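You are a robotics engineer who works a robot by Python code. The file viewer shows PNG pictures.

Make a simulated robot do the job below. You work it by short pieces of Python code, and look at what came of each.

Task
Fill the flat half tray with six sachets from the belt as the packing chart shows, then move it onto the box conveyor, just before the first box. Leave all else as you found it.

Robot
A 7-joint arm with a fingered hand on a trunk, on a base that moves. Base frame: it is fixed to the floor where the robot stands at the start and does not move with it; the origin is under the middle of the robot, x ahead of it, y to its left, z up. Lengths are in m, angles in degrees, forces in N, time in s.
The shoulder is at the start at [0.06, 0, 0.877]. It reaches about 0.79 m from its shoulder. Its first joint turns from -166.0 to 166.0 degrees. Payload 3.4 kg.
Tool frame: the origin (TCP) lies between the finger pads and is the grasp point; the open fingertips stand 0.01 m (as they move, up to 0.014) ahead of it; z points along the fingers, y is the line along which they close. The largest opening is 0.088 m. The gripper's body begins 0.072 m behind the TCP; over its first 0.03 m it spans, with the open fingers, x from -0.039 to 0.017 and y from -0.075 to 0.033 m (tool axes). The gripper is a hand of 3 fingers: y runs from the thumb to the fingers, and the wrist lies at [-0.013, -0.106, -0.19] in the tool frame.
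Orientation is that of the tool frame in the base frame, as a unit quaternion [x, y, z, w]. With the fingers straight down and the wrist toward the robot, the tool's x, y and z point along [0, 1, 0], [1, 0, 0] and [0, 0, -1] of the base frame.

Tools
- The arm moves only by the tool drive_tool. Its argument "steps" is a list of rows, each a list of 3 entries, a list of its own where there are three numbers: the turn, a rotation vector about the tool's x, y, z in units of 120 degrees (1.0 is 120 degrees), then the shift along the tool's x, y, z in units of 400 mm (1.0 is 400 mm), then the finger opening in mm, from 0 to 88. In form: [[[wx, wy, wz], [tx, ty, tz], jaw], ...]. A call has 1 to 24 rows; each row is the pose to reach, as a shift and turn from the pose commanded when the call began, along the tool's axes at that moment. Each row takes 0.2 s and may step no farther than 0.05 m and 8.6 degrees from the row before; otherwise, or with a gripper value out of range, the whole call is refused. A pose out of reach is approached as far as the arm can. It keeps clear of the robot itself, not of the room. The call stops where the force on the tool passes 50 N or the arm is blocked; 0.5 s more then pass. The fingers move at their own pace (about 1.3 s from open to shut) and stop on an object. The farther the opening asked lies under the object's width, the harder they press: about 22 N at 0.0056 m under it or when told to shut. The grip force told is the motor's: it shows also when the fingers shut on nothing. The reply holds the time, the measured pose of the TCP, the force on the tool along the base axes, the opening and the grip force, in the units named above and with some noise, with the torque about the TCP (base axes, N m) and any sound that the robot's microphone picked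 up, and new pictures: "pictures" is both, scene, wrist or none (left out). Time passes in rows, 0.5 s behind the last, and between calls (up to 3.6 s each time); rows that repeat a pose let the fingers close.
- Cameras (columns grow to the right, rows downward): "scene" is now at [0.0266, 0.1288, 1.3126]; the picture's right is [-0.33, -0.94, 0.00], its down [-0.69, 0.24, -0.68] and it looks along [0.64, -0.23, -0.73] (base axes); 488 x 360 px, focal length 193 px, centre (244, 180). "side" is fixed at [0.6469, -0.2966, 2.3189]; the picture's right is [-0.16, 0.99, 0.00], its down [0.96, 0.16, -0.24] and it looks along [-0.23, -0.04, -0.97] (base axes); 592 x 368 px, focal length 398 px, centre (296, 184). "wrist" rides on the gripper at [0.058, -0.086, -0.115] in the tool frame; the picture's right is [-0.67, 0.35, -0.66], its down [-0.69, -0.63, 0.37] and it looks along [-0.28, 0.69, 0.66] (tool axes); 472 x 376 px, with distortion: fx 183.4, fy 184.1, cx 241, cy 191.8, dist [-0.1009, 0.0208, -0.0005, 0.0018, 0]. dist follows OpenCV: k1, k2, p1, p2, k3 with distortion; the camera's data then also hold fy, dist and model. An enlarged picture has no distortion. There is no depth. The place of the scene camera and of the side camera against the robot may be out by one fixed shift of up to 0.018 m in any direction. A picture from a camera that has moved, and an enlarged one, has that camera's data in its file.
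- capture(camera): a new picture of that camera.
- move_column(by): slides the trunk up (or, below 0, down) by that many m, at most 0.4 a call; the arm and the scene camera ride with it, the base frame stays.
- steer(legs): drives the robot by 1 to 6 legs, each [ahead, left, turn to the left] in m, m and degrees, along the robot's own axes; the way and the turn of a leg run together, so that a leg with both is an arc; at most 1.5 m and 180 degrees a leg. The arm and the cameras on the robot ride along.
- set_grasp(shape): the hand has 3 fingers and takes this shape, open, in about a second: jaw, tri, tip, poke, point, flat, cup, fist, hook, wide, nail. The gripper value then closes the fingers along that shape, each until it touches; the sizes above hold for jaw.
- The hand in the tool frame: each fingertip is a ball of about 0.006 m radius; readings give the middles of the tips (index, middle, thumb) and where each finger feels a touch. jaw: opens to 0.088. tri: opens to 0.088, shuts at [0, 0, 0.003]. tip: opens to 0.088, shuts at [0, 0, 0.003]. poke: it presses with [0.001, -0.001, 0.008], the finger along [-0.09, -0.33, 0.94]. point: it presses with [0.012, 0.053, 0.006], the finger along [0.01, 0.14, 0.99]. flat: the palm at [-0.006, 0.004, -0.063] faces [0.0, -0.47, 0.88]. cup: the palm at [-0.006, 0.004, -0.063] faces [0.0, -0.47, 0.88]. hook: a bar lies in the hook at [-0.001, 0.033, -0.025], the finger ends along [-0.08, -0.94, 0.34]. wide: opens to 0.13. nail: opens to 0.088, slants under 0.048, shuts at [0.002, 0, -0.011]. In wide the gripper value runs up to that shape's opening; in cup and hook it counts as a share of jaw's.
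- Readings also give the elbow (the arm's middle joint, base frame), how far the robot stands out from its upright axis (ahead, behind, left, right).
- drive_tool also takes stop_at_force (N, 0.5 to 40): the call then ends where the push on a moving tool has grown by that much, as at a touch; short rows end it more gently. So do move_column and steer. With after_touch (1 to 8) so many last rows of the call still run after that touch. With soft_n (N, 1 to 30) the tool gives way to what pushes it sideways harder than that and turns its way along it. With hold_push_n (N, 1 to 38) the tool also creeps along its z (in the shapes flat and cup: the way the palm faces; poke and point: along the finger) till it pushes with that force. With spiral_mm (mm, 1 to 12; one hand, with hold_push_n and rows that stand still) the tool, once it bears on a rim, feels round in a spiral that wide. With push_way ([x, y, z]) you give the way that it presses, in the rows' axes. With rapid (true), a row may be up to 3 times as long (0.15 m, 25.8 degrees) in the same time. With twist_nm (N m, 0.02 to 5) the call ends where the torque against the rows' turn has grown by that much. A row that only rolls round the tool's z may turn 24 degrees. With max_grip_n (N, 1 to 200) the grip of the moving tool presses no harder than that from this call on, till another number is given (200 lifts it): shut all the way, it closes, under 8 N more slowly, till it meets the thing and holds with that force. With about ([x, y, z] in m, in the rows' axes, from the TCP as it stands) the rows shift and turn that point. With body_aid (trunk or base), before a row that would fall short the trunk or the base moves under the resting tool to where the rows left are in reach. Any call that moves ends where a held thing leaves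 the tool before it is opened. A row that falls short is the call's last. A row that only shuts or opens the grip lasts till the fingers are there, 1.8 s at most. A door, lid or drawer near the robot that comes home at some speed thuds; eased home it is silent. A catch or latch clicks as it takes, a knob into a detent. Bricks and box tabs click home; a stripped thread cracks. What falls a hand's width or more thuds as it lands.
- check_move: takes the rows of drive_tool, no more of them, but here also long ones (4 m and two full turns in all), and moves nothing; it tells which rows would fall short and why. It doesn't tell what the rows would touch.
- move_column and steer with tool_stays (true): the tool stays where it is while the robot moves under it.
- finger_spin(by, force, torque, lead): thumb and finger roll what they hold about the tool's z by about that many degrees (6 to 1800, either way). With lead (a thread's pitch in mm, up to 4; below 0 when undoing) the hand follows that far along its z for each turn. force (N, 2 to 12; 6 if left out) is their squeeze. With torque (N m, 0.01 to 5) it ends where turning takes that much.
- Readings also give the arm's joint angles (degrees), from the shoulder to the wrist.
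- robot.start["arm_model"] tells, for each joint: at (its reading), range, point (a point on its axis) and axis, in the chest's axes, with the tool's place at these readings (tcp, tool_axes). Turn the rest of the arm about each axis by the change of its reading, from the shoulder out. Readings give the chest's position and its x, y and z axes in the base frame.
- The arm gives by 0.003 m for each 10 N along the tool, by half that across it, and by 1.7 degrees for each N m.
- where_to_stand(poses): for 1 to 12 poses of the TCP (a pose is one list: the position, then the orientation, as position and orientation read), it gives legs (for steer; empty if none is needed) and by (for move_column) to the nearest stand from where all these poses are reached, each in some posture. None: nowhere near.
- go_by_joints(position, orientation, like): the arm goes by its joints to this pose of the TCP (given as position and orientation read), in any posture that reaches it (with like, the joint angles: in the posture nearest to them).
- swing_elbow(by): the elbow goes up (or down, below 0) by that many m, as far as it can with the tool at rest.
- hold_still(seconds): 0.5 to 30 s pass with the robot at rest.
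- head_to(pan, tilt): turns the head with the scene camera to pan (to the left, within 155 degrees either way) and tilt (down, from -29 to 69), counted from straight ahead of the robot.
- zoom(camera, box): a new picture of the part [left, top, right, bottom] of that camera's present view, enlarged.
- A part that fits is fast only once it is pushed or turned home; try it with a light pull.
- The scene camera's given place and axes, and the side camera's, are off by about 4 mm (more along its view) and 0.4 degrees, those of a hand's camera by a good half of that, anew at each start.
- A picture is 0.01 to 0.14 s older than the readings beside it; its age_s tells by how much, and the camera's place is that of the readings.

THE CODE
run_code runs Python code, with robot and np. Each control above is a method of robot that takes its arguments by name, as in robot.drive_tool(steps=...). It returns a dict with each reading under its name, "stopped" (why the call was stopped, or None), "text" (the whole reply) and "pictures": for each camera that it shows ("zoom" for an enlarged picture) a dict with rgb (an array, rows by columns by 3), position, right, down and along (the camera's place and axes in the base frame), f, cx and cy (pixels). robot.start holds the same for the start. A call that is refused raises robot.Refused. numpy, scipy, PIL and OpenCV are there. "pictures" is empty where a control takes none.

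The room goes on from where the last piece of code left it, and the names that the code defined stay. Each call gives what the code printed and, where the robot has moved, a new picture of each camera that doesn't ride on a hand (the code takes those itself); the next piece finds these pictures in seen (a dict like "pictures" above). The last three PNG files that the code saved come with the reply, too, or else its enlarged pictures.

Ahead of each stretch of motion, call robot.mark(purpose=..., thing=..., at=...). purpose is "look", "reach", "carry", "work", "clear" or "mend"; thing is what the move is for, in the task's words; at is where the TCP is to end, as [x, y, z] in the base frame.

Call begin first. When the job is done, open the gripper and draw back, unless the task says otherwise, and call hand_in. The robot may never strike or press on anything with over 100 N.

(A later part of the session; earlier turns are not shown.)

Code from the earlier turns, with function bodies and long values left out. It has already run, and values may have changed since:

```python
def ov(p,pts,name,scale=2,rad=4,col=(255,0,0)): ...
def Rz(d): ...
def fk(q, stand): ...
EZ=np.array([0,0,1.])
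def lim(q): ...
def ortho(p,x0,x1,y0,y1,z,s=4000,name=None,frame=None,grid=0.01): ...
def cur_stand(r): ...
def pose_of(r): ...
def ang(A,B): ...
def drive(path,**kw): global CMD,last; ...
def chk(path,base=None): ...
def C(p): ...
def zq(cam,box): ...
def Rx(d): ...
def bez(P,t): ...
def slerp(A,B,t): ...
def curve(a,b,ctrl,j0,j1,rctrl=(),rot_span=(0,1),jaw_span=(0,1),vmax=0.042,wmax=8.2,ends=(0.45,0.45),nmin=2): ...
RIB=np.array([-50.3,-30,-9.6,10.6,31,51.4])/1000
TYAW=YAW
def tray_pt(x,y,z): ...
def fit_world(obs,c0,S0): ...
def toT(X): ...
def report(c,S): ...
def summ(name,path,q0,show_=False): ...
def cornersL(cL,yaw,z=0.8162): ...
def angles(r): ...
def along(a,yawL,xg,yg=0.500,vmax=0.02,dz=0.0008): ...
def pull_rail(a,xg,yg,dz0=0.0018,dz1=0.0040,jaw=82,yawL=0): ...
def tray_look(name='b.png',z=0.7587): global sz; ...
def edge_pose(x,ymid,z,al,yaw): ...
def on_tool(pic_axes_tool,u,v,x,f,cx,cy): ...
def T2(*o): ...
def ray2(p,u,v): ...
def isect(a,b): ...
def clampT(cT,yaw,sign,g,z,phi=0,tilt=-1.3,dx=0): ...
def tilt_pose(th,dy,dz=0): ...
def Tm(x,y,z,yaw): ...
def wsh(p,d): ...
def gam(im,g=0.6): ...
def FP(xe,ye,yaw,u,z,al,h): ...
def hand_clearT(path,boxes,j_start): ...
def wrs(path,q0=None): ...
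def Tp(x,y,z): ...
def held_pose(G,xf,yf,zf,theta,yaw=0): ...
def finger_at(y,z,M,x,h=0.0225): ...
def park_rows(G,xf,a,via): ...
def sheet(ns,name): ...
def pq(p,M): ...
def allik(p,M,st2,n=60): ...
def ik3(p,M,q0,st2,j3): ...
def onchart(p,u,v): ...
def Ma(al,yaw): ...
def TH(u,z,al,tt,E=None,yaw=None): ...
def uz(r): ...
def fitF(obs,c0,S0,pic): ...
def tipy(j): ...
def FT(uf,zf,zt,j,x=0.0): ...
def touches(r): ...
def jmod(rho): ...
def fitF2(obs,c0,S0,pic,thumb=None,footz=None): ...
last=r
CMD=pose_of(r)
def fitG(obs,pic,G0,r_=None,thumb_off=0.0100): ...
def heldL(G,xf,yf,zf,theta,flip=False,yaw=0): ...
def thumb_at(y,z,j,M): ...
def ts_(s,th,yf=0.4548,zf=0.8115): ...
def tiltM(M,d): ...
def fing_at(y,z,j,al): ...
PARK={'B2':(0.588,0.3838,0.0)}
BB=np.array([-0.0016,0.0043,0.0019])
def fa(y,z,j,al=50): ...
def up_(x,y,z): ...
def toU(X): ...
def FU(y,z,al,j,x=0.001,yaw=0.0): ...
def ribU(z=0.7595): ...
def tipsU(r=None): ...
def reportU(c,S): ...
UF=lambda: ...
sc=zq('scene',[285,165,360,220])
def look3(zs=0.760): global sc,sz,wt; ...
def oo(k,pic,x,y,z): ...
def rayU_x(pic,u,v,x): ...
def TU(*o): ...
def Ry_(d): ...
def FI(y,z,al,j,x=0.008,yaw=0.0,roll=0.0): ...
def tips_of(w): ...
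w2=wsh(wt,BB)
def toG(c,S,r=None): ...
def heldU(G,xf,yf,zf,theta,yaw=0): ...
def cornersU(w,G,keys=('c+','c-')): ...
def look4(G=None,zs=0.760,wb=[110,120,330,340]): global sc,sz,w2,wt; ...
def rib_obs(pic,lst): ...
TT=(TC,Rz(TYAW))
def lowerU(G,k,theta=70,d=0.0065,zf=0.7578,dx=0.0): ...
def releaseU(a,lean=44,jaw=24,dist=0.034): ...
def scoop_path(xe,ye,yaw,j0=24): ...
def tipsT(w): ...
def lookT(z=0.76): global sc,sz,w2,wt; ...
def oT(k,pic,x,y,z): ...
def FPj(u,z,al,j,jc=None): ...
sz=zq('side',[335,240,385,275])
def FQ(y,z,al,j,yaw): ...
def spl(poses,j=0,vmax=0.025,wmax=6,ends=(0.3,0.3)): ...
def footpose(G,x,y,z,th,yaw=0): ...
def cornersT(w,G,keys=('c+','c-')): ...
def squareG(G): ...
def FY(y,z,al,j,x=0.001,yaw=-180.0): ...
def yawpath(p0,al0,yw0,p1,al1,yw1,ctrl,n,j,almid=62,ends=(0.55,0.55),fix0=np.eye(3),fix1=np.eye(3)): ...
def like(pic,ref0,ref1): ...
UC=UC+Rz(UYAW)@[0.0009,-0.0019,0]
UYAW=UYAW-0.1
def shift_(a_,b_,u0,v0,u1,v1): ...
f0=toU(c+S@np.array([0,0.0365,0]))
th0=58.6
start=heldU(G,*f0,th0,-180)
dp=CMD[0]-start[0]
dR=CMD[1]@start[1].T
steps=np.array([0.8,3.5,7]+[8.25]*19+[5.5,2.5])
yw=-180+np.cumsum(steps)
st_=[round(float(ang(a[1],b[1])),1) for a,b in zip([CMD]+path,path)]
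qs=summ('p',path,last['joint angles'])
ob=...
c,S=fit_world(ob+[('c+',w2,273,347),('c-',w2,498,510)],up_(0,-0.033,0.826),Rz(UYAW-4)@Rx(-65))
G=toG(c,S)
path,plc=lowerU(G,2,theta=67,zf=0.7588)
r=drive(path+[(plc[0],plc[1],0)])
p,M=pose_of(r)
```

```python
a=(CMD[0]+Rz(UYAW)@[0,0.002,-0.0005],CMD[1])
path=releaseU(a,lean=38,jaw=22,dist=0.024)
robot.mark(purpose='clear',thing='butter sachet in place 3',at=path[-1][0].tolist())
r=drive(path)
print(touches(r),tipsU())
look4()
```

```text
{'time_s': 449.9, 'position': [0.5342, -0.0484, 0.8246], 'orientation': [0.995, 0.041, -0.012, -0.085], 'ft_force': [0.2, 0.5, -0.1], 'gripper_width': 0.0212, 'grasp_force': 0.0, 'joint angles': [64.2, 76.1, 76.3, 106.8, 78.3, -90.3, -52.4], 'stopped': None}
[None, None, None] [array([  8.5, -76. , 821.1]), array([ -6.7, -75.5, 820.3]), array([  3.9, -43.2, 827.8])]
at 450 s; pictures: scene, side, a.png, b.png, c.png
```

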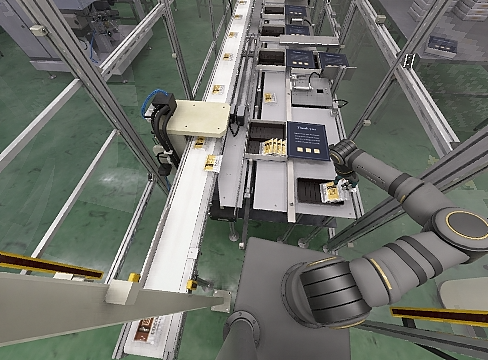

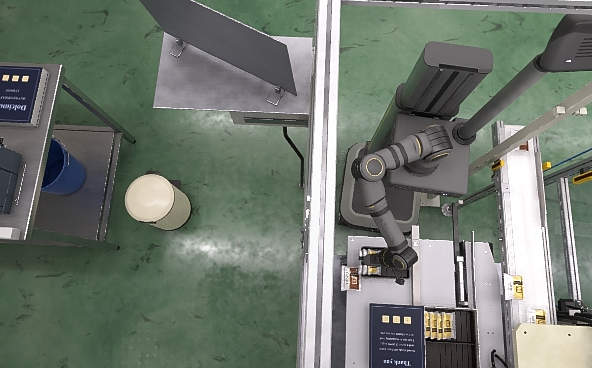

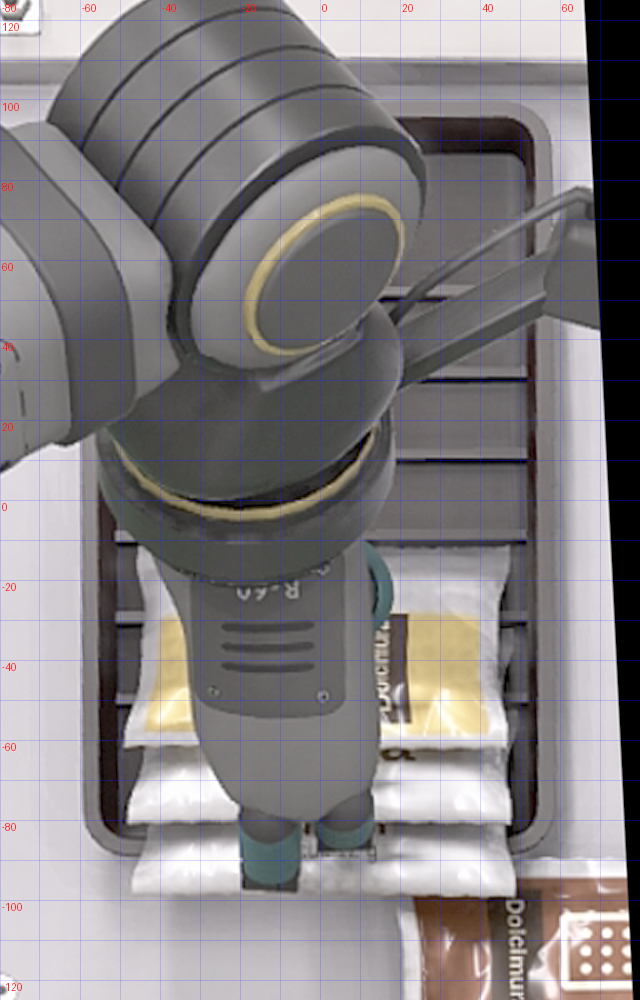

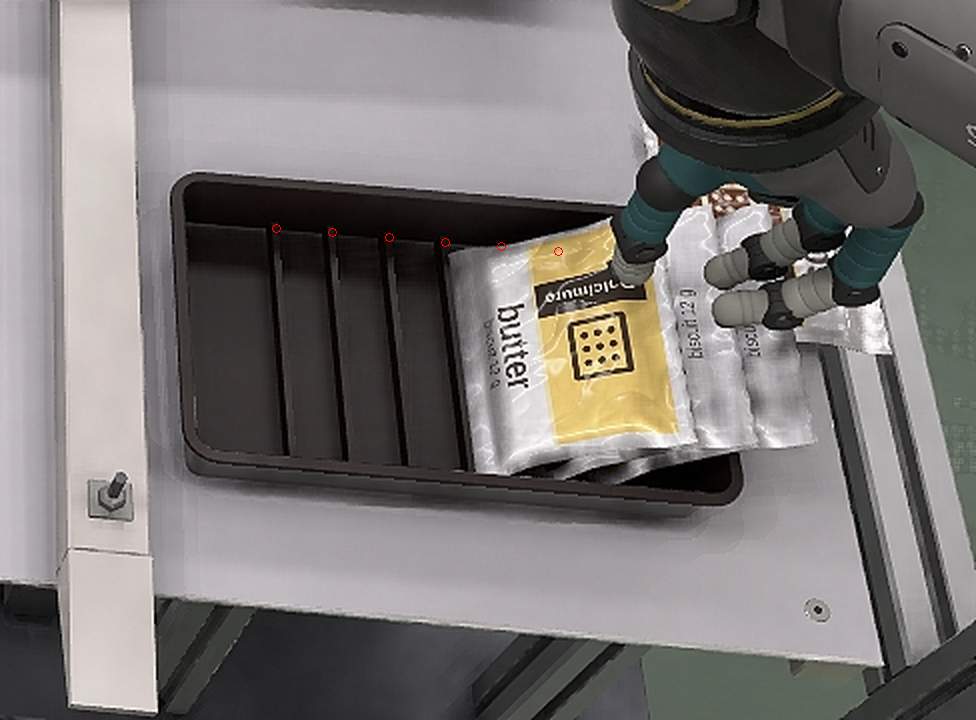

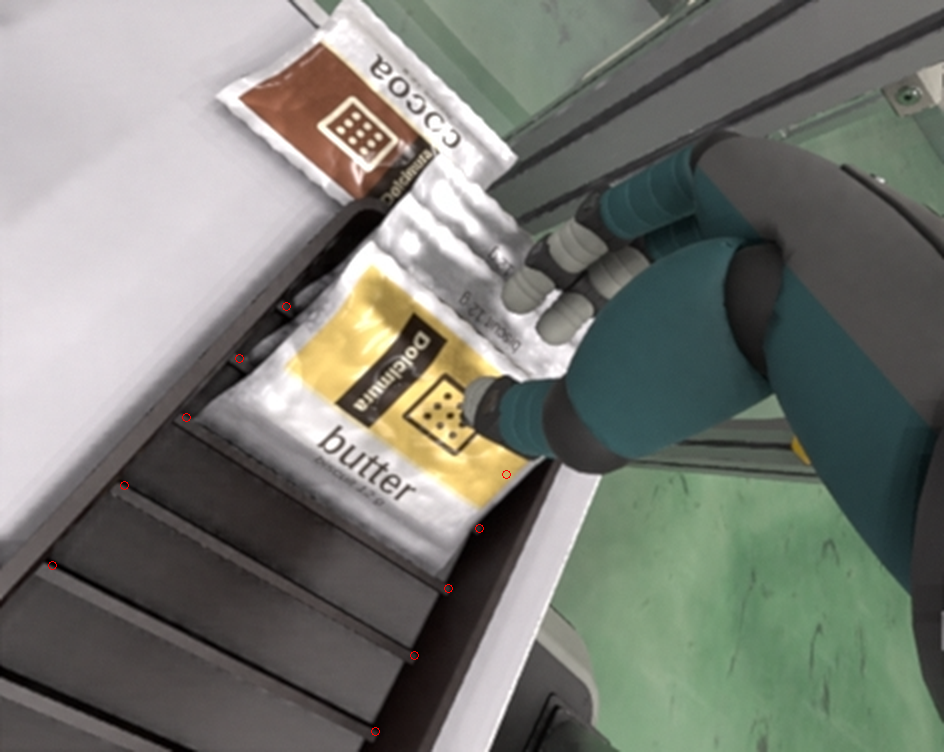

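```python
UC=UC+Rz(UYAW)@[0,0.0004,0]
s5=zq('side',[325,250,385,298]); ortho(s5,0.0,0.16,-0.17,-0.04,0.7585,s=6000,name='a.png',frame=TT)
xe,ye,yw=PARK['C3']
def FQ(y,z,al,j,yaw=0.2): return (*FP(xe,ye,yaw,y/1000-ye,z/1000,al,0.0212-(30-j)/2000),j)
pre=FQ(-155,757,54,36)
c1=CMD[0]+(pre[0]-CMD[0])*0.55; c1[2]=CMD[0][2]+0.008; c2=pre[0]+EZ*0.04+Rz(TYAW)@[0,-0.006,0]
go=curve(CMD,pre[:2],[c1,c2],36,36,vmax=0.028,wmax=6,ends=(0.4,0.35))
W=[(-153,748.5,53,36),(-147,743.5,50.5,36),(-138.5,742.7,47.5,36),(-132,742.8,45.5,36),(-129.3,744,45,36),(-129.2,748,45,36),(-128.9,754,45,36),(-126.8,761,44.5,32),(-123.5,769.4,43.5,26),(-120.8,774.5,42.5,20),(-120.5,774.8,42,15)]
hold=FQ(-120.5,774.8,42,11)
sco=[FQ(*w) for w in W]+[(hold[0],hold[1],0)]*2
path=go+sco; print(len(path))
for w in path: print(tipsT(w))
print(chk(path[:24])); qs=wrs(path)
st_=cur_stand(last); print([fk(q,st_)[2][5].round(3) for q in qs[6:12]], [fk(q,st_)[2][3].round(3) for q in qs[6:12:2]])
```

```text
21
[array([ 24.8, -71.9, 820.6]), array([  9.9, -72.2, 822.5]), array([ 20.6, -25.1, 831.4])]
[array([ 34.5, -86.4, 820.4]), array([ 19.7, -86.9, 822.2]), array([ 30.3, -40.2, 833. ])]
[array([  47.4, -105.7,  817.2]), array([  32.5, -106.3,  819. ]), array([ 43. , -60.3, 832.7])]
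[array([  60. , -124.4,  810.3]), array([  45.1, -125.2,  811.9]), array([ 55.3, -80.3, 829.1])]
[array([  71.4, -140.9,  798.6]), array([  56.5, -141.9,  800.1]), array([ 66.5, -98.6, 821.2])]
[array([  80. , -152.1,  782. ]), array([  65.1, -153.3,  783.3]), array([  74.8, -112. ,  808.2])]
[array([  83.7, -155.1,  765.4]), array([  68.8, -156.4,  766.6]), array([  78.2, -116.8,  794. ])]
[array([  84.1, -154.2,  756.7]), array([  69.2, -155.6,  757.8]), array([  78.6, -116.6,  786.3])]
[array([  84.1, -152.2,  748.2]), array([  69.2, -153.6,  749.3]), array([  78.6, -115.1,  778.4])]
[array([  84.1, -146.2,  743.2]), array([  69.2, -147.6,  744.3]), array([  78.6, -110.5,  775. ])]
[array([  84.1, -137.7,  742.5]), array([  69.2, -139.2,  743.5]), array([  78.6, -103.7,  776.1])]
[array([  84.1, -131.2,  742.6]), array([  69.2, -132.7,  743.5]), array([ 78.5, -98.3, 777.4])]
[array([  84. , -128.5,  743.8]), array([  69.2, -130. ,  744.7]), array([ 78.5, -96. , 778.9])]
[array([  84. , -128.4,  747.8]), array([  69.2, -129.9,  748.7]), array([ 78.5, -95.9, 782.9])]
[array([  84. , -128.1,  753.8]), array([  69.2, -129.6,  754.7]), array([ 78.5, -95.6, 788.9])]
[array([  84. , -126. ,  760.8]), array([  69.1, -127.5,  761.7]), array([ 78.5, -96.6, 793.3])]
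[array([  84. , -122.7,  769.2]), array([  69.1, -124.2,  770.1]), array([ 78.5, -98. , 797.9])]
[array([  84. , -120. ,  774.4]), array([  69.1, -121.5,  775.2]), array([ 78.5, -99.8, 799. ])]
[array([  84. , -119.7,  774.7]), array([  69.1, -121.2,  775.5]), array([  78.6, -103.1,  795.8])]
[array([  84. , -116. ,  778.8]), array([  69.1, -117.6,  779.6]), array([  78.6, -109.4,  788.7])]
[array([  84. , -116. ,  778.8]), array([  69.1, -117.6,  779.6]), array([  78.6, -109.4,  788.7])]
every row is in reach
fingertips at the last pose, as now bent (base frame): [[0.612, -0.123, 0.768], [0.598, -0.124, 0.768], [0.605, -0.101, 0.794]]
min wrist y -0.185, elbow y -0.148
[array([ 0.597, -0.158,  0.996]), array([ 0.598, -0.163,  0.988]), array([ 0.598, -0.165,  0.979]), array([ 0.599, -0.169,  0.973]), array([ 0.599, -0.173,  0.971]), array([ 0.599, -0.174,  0.97 ])] [array([ 0.29 , -0.134,  1.046]), array([ 0.293, -0.13 ,  1.035]), array([ 0.295, -0.127,  1.027])]
at 450 s; pictures: scene, side, a.png
```

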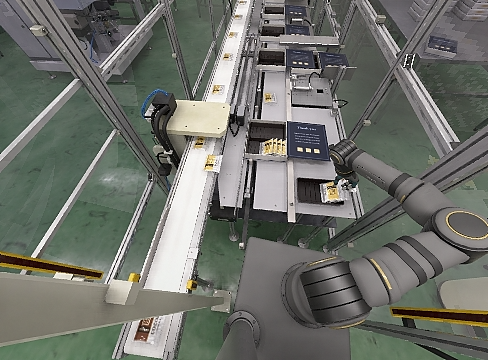

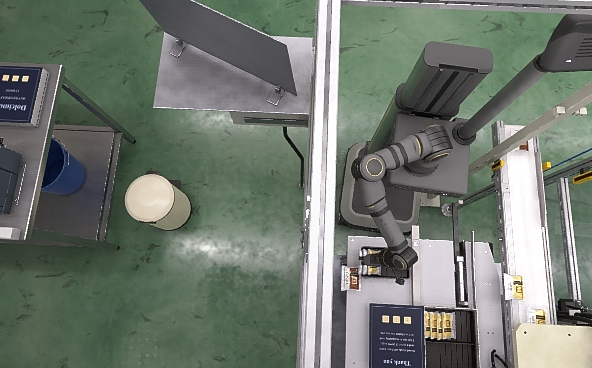

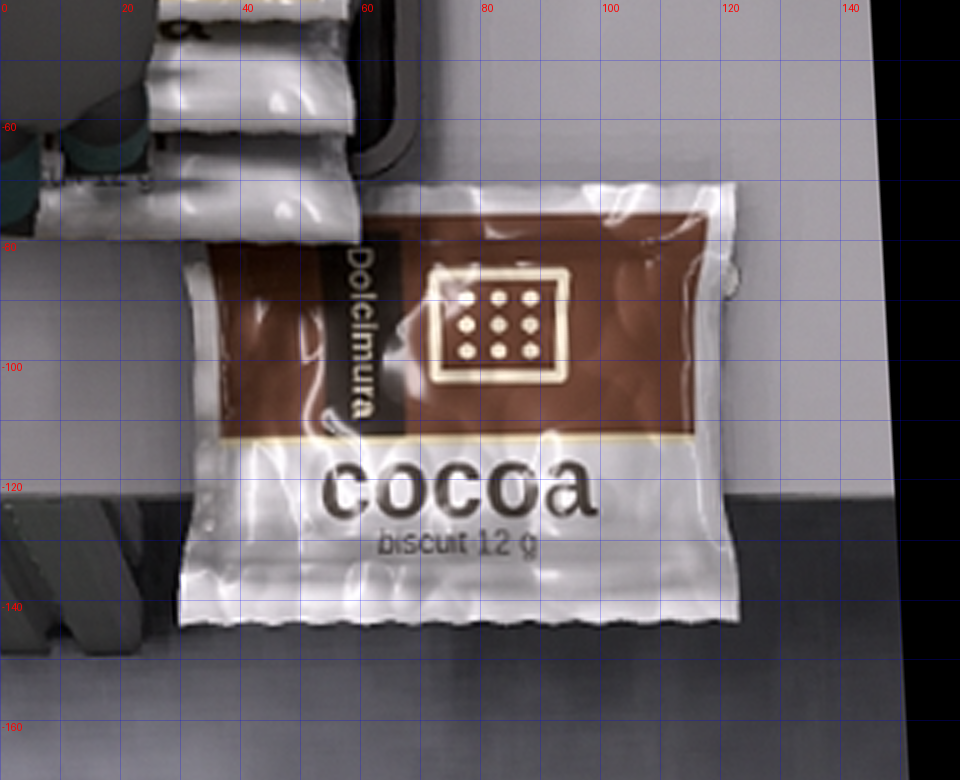

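```python
robot.mark(purpose='reach',thing='cocoa sachet for place 4',at=hold[0].tolist())
r=drive(path[:12]+[FQ(-129.6,743.2,45,36)])
p,M=pose_of(r); print([(toT(p+M@np.array(t)+BB)*1000).round(1) for t in r['fingertips']],touches(r))
lookT()
sc2=zq('scene',[335,172,375,202]); ov(C(sc2),[p+M@np.array(t)+BB for t in r['fingertips']],'b.png')
ov(w2,[tray_pt(0.0763+a_*0.0465,-0.1073+b_*0.0365,0.758) for a_ in (-1,1) for b_ in (-1,1)]+ribU(),'c.png')
```

```text
{'time_s': 453.1, 'position': [0.6066, -0.1144, 0.7594], 'orientation': [0.923, 0.051, -0.022, -0.381], 'ft_force': [0.2, 0.0, 0.0], 'gripper_width': 0.0352, 'grasp_force': 0.1, 'joint angles': [56.2, 96.1, 81.2, 52.5, 98.3, -80.9, -101.0], 'stopped': None}
[array([  84.3, -129.7,  742.1]), array([  70.8, -131. ,  742.3]), array([ 79. , -96.7, 777.9])] [None, None, None]
at 453 s; pictures: scene, side, a.png, b.png, c.png
```

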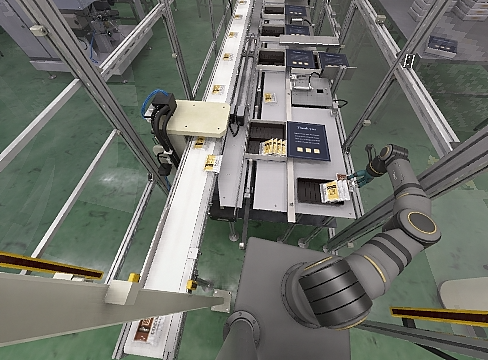

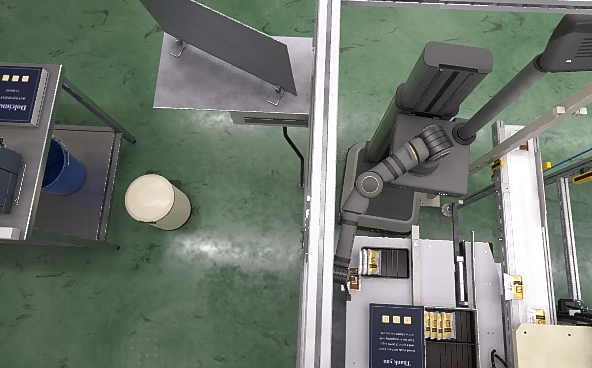

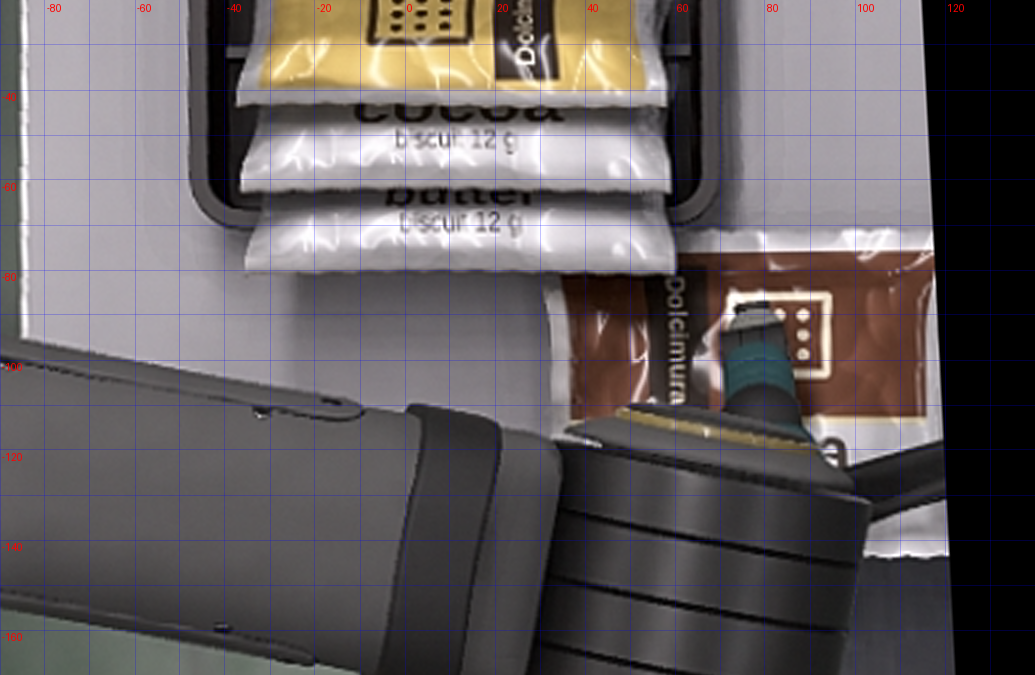

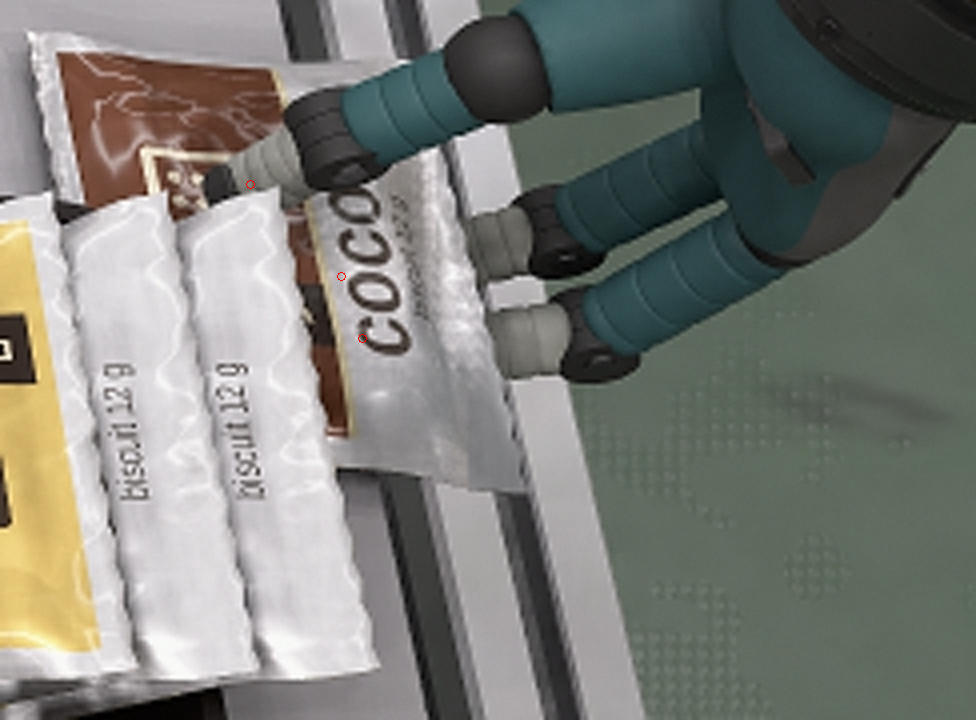

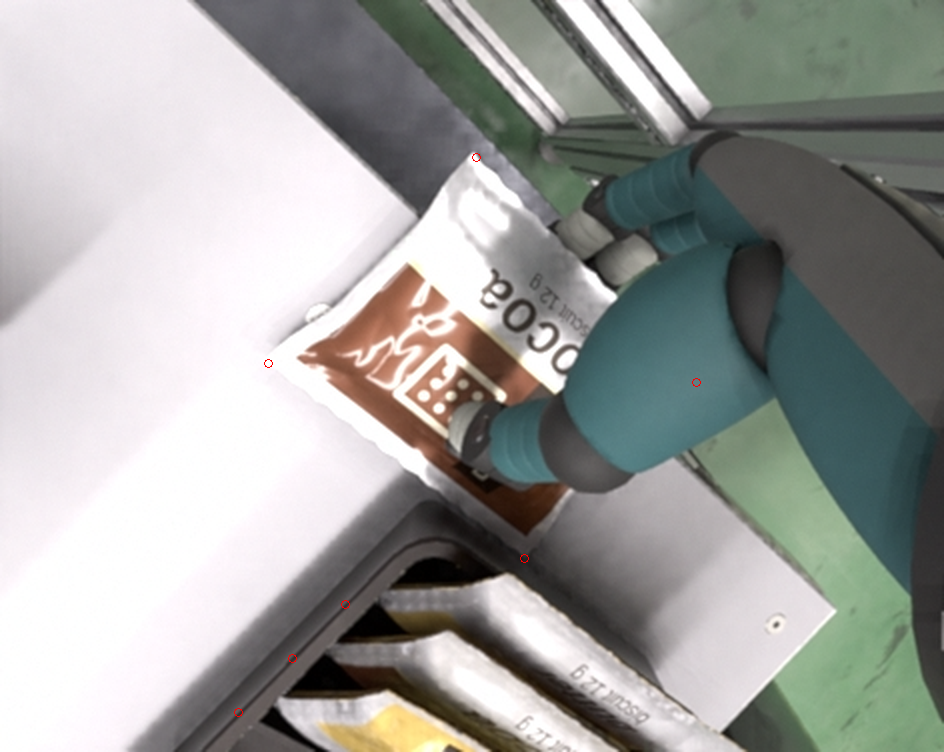

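```python
W=[(-128.7,747.5,45,36),(-128.3,754,45,36),(-126.2,761.3,44.5,32),(-122.9,769.6,43.5,26),(-120.2,774.7,42.5,20),(-119.9,775,42,15)]
hold=FQ(-119.9,775,42,11)
path=[FQ(*w) for w in W]+[(hold[0],hold[1],0)]*2
u=Rz(TYAW)@np.array([0,-0.55,0.83])
path+=[(hold[0]+u*0.002,hold[1],0),(hold[0]+u*0.007,hold[1],0)]
robot.mark(purpose='reach',thing='cocoa sachet for place 4',at=hold[0].tolist())
r=drive(path,max_grip_n=4)
print(touches(r)); lookT()
```

```text
{'time_s': 455.6, 'position': [0.6066, -0.1162, 0.788], 'orientation': [0.914, 0.051, -0.024, -0.403], 'ft_force': [0.1, 0.2, 0.6], 'gripper_width': 0.0055, 'grasp_force': 3.7, 'joint angles': [56.2, 94.2, 83.3, 50.5, 101.5, -84.6, -103.1], 'stopped': None}
[[0.0054, 0.0033, 0.0028], [-0.0099, 0.0038, 0.0028], [0.0002, -0.0062, 0.0031]]
at 456 s; pictures: scene, side, a.png, b.png, c.png
```

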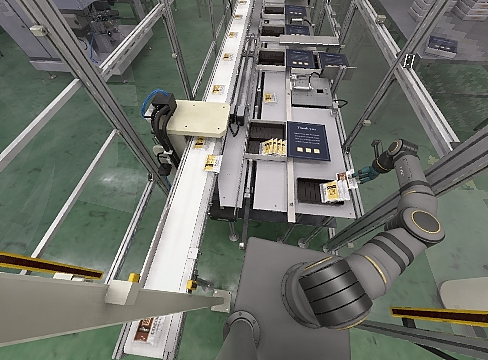

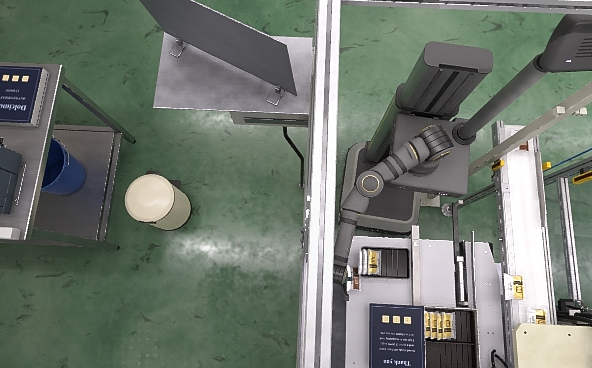

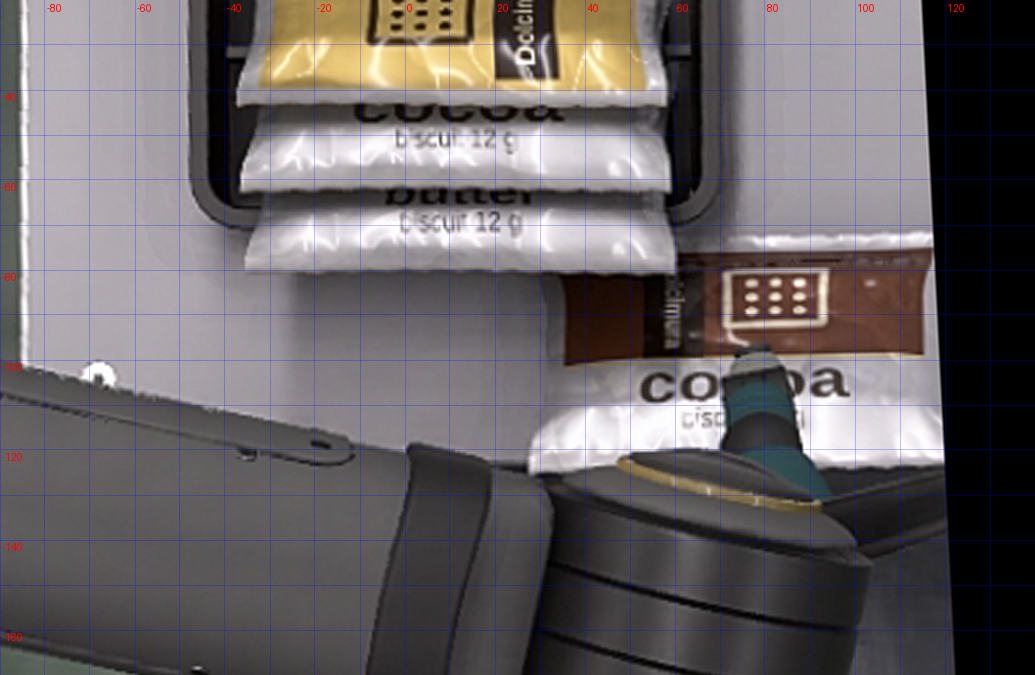

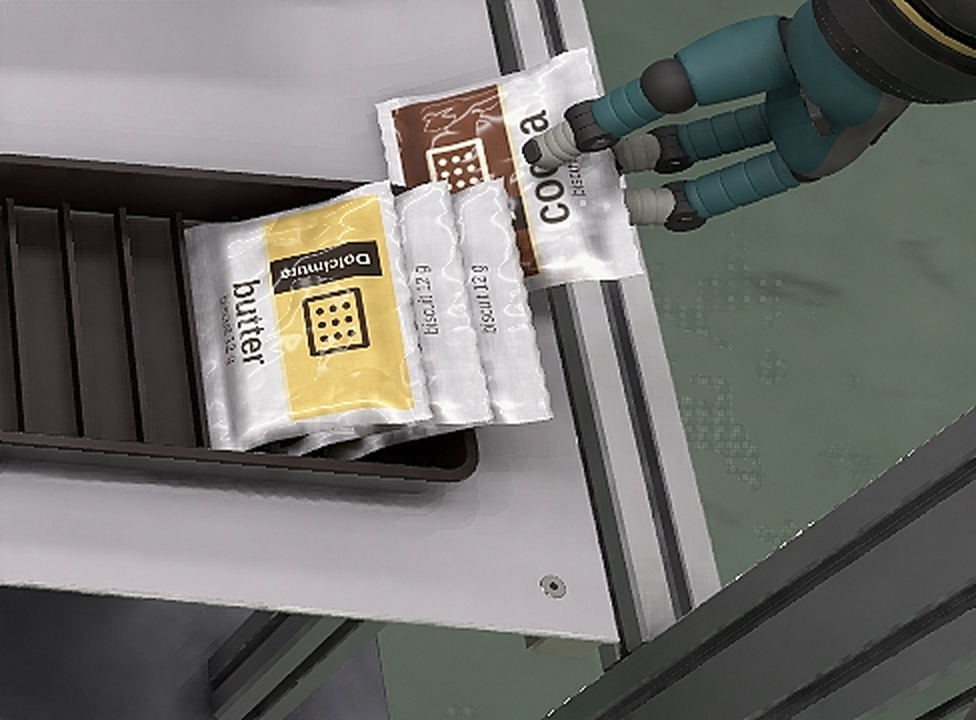

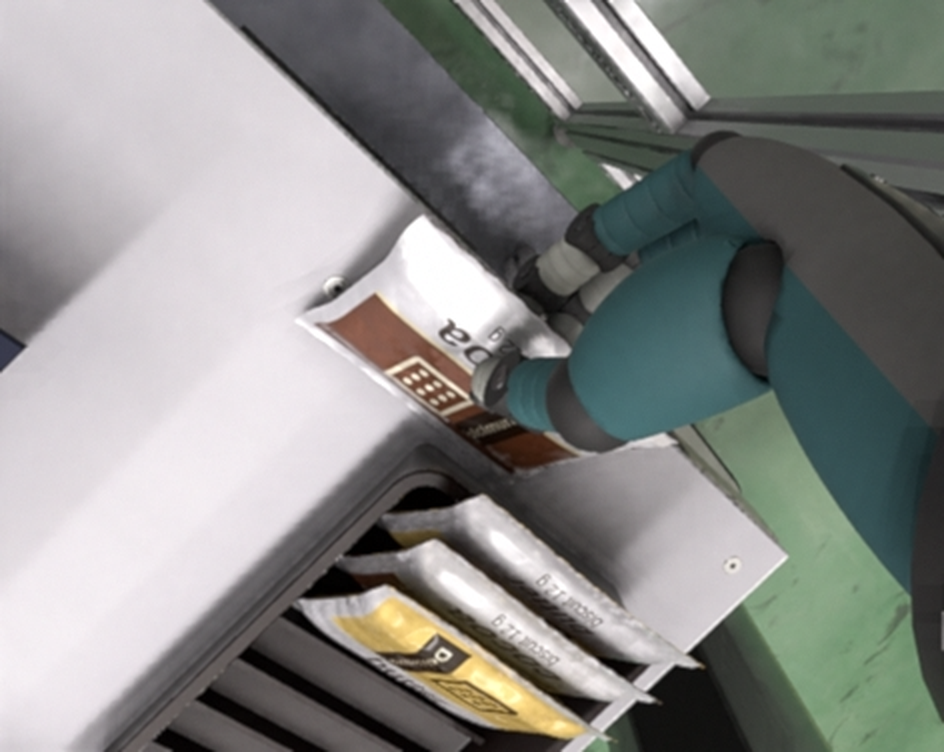

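```python
c,S=fit_world([oT('w-',sz,27.5,-125.5,.76),('c+',sc,376,102),('w+',sc,588,47),('w-',sc,642,278),('c+',w2,296,320),('w+',w2,423,213),('c-',w2,510,478),('w-',w2,678,443)],tray_pt(0.076,-0.102,0.78),Rz(TYAW)@Rx(-39))
report(c,S); G=toG(c,S)
print([(G[1].T@(np.array(t)-G[0])*1000).round(1) for t in last['fingertips']])
hov=heldU(G,0,RIB[3]-0.0013-0.0065,0.783,70)
poses=[CMD,footpose(G,76,-88,766,46),footpose(G,76,-105,783,56),footpose(G,72,-109,806,63),footpose(G,60,-92,826,67),footpose(G,38,-50,830,69),footpose(G,19,-3,820,70),footpose(G,12,17,799,70),hov]
path=spl(poses,0,vmax=0.026,wmax=5,ends=(0.3,0.3))
for w in path: print(cornersT(w,G,('c+','c-','w-')))
print(chk(path)); qs=wrs(path)
```

```text
res [-0.4  0.2  0.   0.2 -0.2 -0.  -0.5 -1.  -0.3 -0.3  1.3  1.1  0.1  0.2  0.  -0.5]
c+ [123.1 -71.5 756.4]
c- [ 30.2 -73.5 752.3]
w+ [ 122.3 -128.4  802.1]
w- [  29.4 -130.4  798. ]
tilt 38.9
G [-2.9 -1.7 20.7] angle -3.6 x axis [ 0.999 -0.047 -0.018]
[array([  8.4, -17.3,  -9. ]), array([ -6.5, -17.6,  -9.1]), array([  4. , -16.9,  10.9])]
[array([122., -75., 760.]), array([ 29., -76., 756.]), array([  29., -133.,  803.])]
[array([122., -81., 762.]), array([ 29., -82., 761.]), array([  29., -135.,  810.])]
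[array([123., -90., 767.]), array([ 30., -90., 767.]), array([  30., -139.,  820.])]
[array([123., -98., 773.]), array([ 30., -98., 774.]), array([  30., -143.,  831.])]
[array([ 122., -105.,  783.]), array([  29., -105.,  783.]), array([  29., -146.,  844.])]
[array([ 121., -110.,  798.]), array([  28., -110.,  798.]), array([  28., -145.,  862.])]
[array([ 115., -104.,  815.]), array([  22., -104.,  815.]), array([  22., -135.,  881.])]
[array([104., -89., 828.]), array([ 11., -89., 828.]), array([  11., -117.,  895.])]
[array([ 93., -69., 831.]), array([  0., -69., 831.]), array([  0., -95., 899.])]
[array([ 83., -47., 830.]), array([-10., -47., 830.]), array([-10., -73., 898.])]
[array([ 74., -25., 827.]), array([-19., -25., 827.]), array([-19., -50., 896.])]
[array([ 66.,  -4., 820.]), array([-27.,  -4., 820.]), array([-27., -28., 889.])]
[array([ 59.,  14., 804.]), array([-34.,  14., 804.]), array([-34., -11., 873.])]
[array([ 58.,  20., 790.]), array([-35.,  20., 790.]), array([-35.,  -5., 859.])]
[array([ 58.,  21., 783.]), array([-35.,  21., 783.]), array([-35.,  -4., 852.])]
every row is in reach
fingertips at the last pose, as now bent (base frame): [[0.535, -0.011, 0.827], [0.522, -0.013, 0.828], [0.529, 0.006, 0.833]]
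min wrist y -0.185, elbow y -0.139
at 456 s; pictures: scene, side
```

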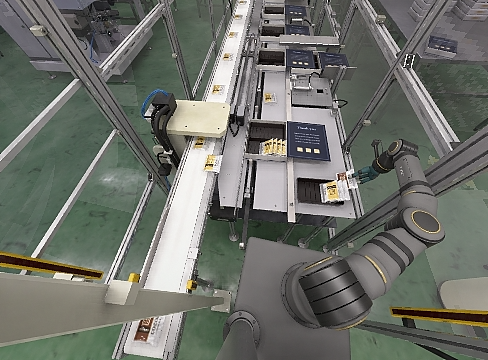

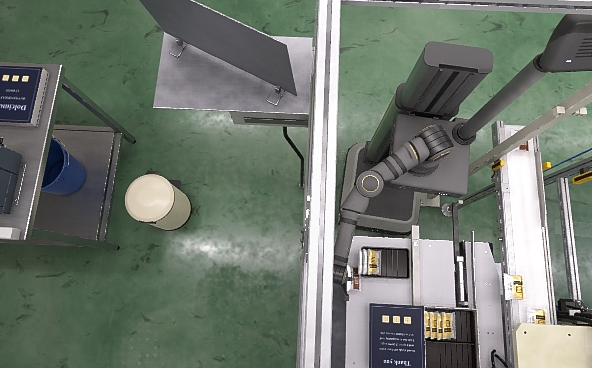

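```python
robot.mark(purpose='carry',thing='cocoa sachet to place 4 in the tray',at=hov[0].tolist())
r=drive(path)
print(touches(r)); look4(G)
```

```text
{'time_s': 459.1, 'position': [0.5305, -0.0054, 0.8345], 'orientation': [0.99, 0.03, -0.021, -0.138], 'ft_force': [0.4, -0.2, -1.0], 'gripper_width': 0.0061, 'grasp_force': 3.8, 'joint angles': [62.0, 76.1, 79.1, 106.9, 85.3, -90.6, -50.0], 'stopped': None}
[[0.0057, 0.0024, 0.0026], [-0.0087, 0.0031, 0.0027], [0.0008, -0.0063, 0.0026]]
at 459 s; pictures: scene, side, a.png, b.png, c.png
```

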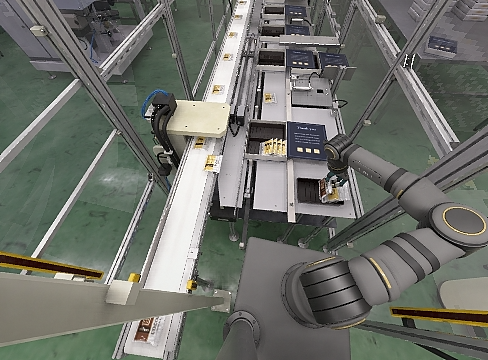

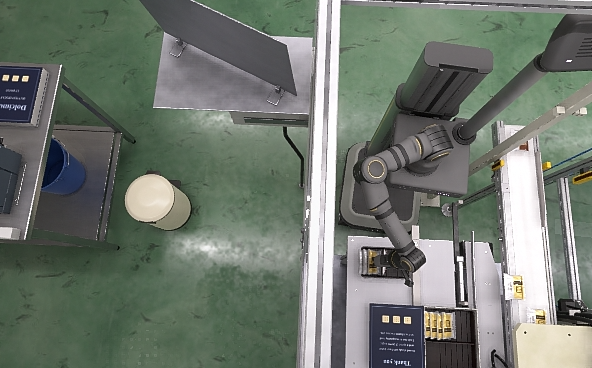

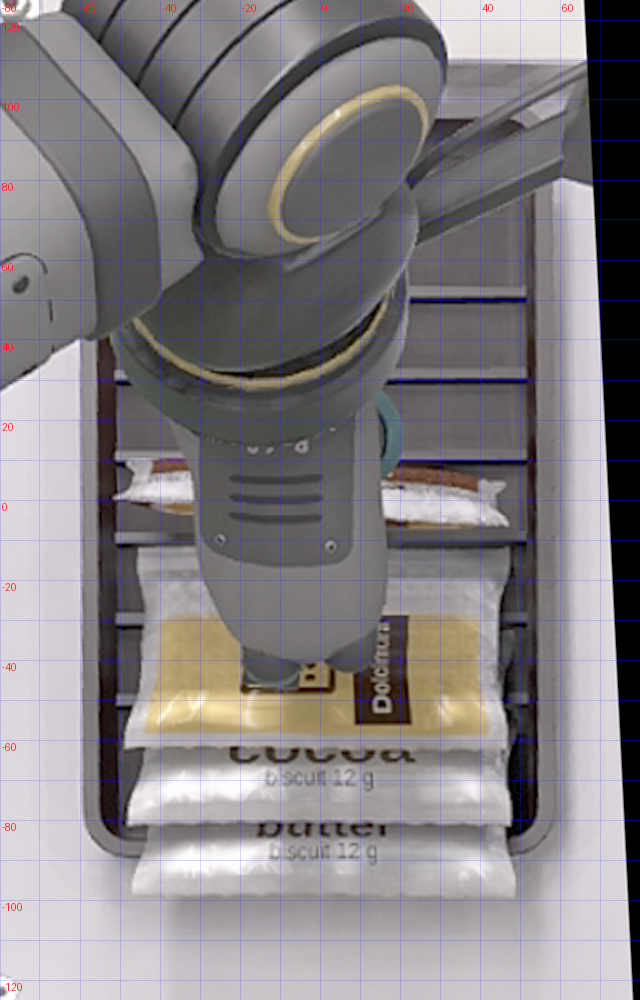

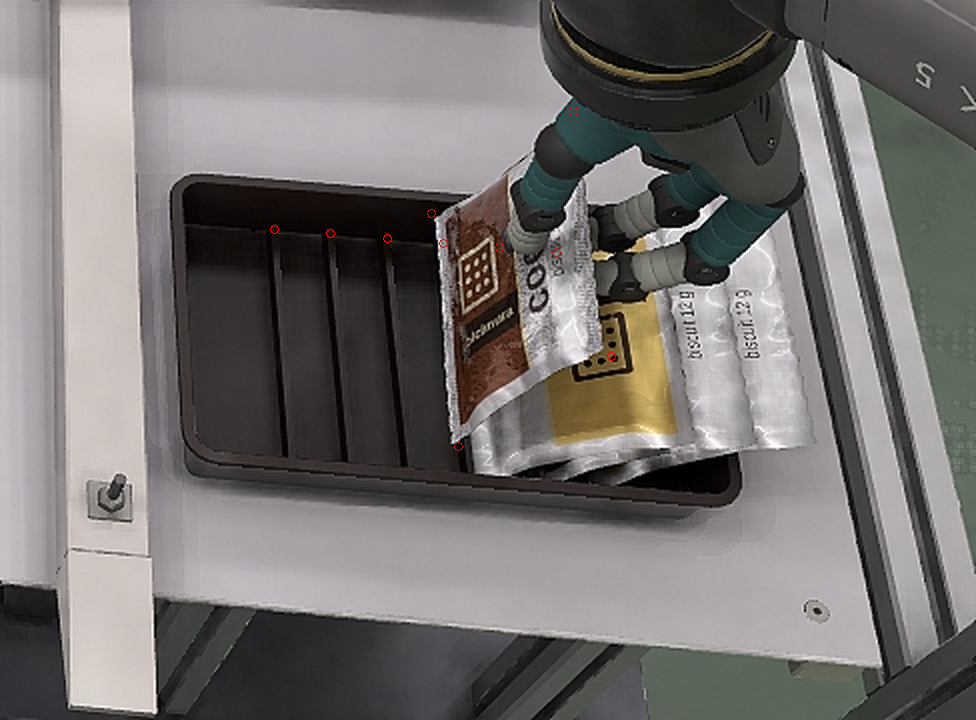

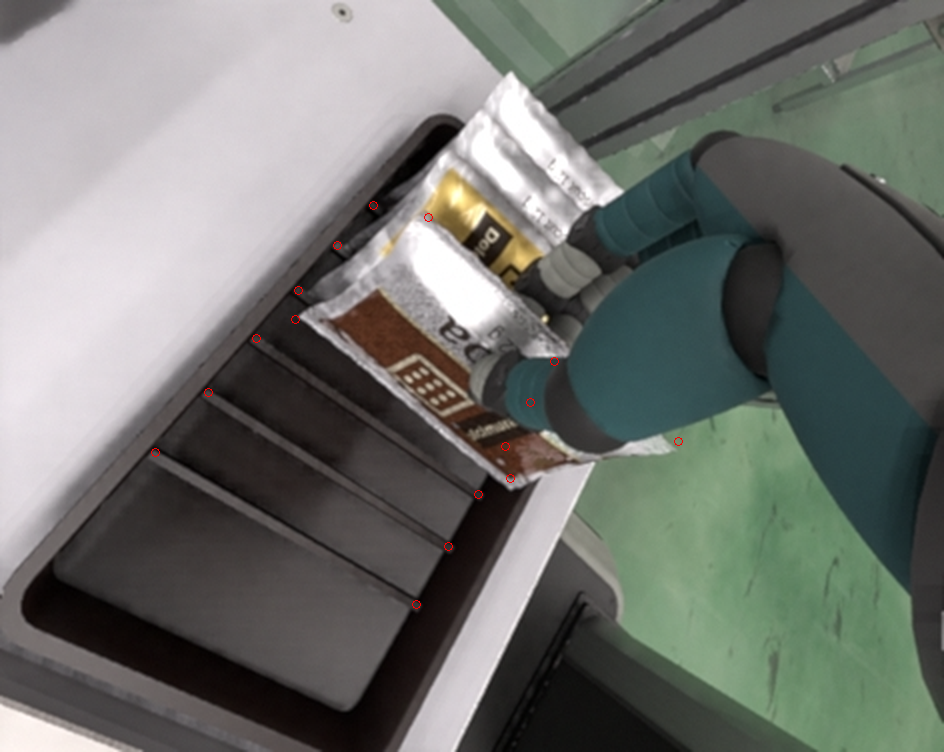

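```python
ob=[oo('c+',sz,46.3,5,.76),oo('c-',sz,-49,10.5,.76),oo('w-',sz,-52.3,1,.76),oo('w+',sz,47,-6.3,.76),('c+',sc,435,214),('c-',sc,454,443),('w-',sc,598,356)]
c,S=fit_world(ob,up_(0,-0.01,0.817),Rz(UYAW-3)@Rx(-72)); reportU(c,S)
c,S=fit_world(ob+[('c+',w2,298,317),('c-',w2,511,490),('w+',w2,415,220),('w-',w2,674,454)],up_(0,-0.01,0.817),Rz(UYAW-3)@Rx(-72)); reportU(c,S); G=toG(c,S)
print([(G[1].T@(np.array(t)-G[0])*1000).round(1) for t in last['fingertips']])
path,plc=lowerU(G,3,theta=70,zf=0.7595,d=0.006)
```

```text
res [-0.4  0.6  0.   1.6 -0.1 -0.6  1.1 -1.1  0.3  1.3 -1.1  0.7  1.4 -1.3]
c+ [ 47.4   0.2 781. ]
c- [-45.4   5.3 783.8]
w+ [ 48.2 -23.9 849.9]
w- [-44.6 -18.7 852.8]
tilt 70.8
res [-0.   0.2  0.1  1.2  0.4 -0.2  1.9 -0.6 -0.4  2.  -1.1  1.   0.9 -1.9  0.2  0.1 -1.  -1.   2.1 -1.   0.2 -0.4]
c+ [ 47.    0.6 780.3]
c- [-45.8   5.4 784. ]
w+ [ 48.6 -23.  849.3]
w- [-44.3 -18.3 853. ]
tilt 71.2
G [-2.8 -2.7 21.4] angle -2.9 x axis [1.    0.007 0.004]
[array([  8. , -18.9,  -9.2]), array([ -6.3, -19.1, -10.2]), array([  3.8, -19. ,   9. ])]
[array([ 46.1,   2.3, 779.3]), array([-46.8,   4.7, 781.3])]
[array([ 46.6,   3.4, 775.9]), array([-46.4,   3.6, 776.1])]
[array([ 46.5,   3.4, 770.5]), array([-46.5,   3.4, 770.5])]
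[array([ 46.5,   3.3, 765. ]), array([-46.5,   3.3, 765. ])]
[array([ 46.5,   3.3, 761.1]), array([-46.5,   3.3, 761.1])]
[array([ 46.5,   3.3, 759.5]), array([-46.5,   3.3, 759.5])]
at 459 s; pictures: none, as the robot has not moved
```

```python
robot.mark(purpose='carry',thing='cocoa sachet into place 4',at=plc[0].tolist())
r=drive(path+[(plc[0],plc[1],0)])
p,M=pose_of(r); print('foot',cornersU((p,M),G), touches(r))
look4(G)
```

```text
{'time_s': 460.6, 'position': [0.5289, -0.0057, 0.8103], 'orientation': [0.987, 0.059, -0.005, -0.148], 'ft_force': [-0.1, -1.0, -0.3], 'gripper_width': 0.0061, 'grasp_force': 4.1, 'joint angles': [63.8, 77.6, 76.4, 109.5, 81.3, -85.3, -50.6], 'stopped': None}
foot [array([ 46.6,   3.8, 758.2]), array([-46.4,   3.6, 758.1])] [[0.0037, 0.0043, 0.0029], [-0.0106, 0.0035, 0.0037], [0.0, -0.0064, 0.0035]]
at 461 s; pictures: scene, side, a.png, b.png, c.png
```

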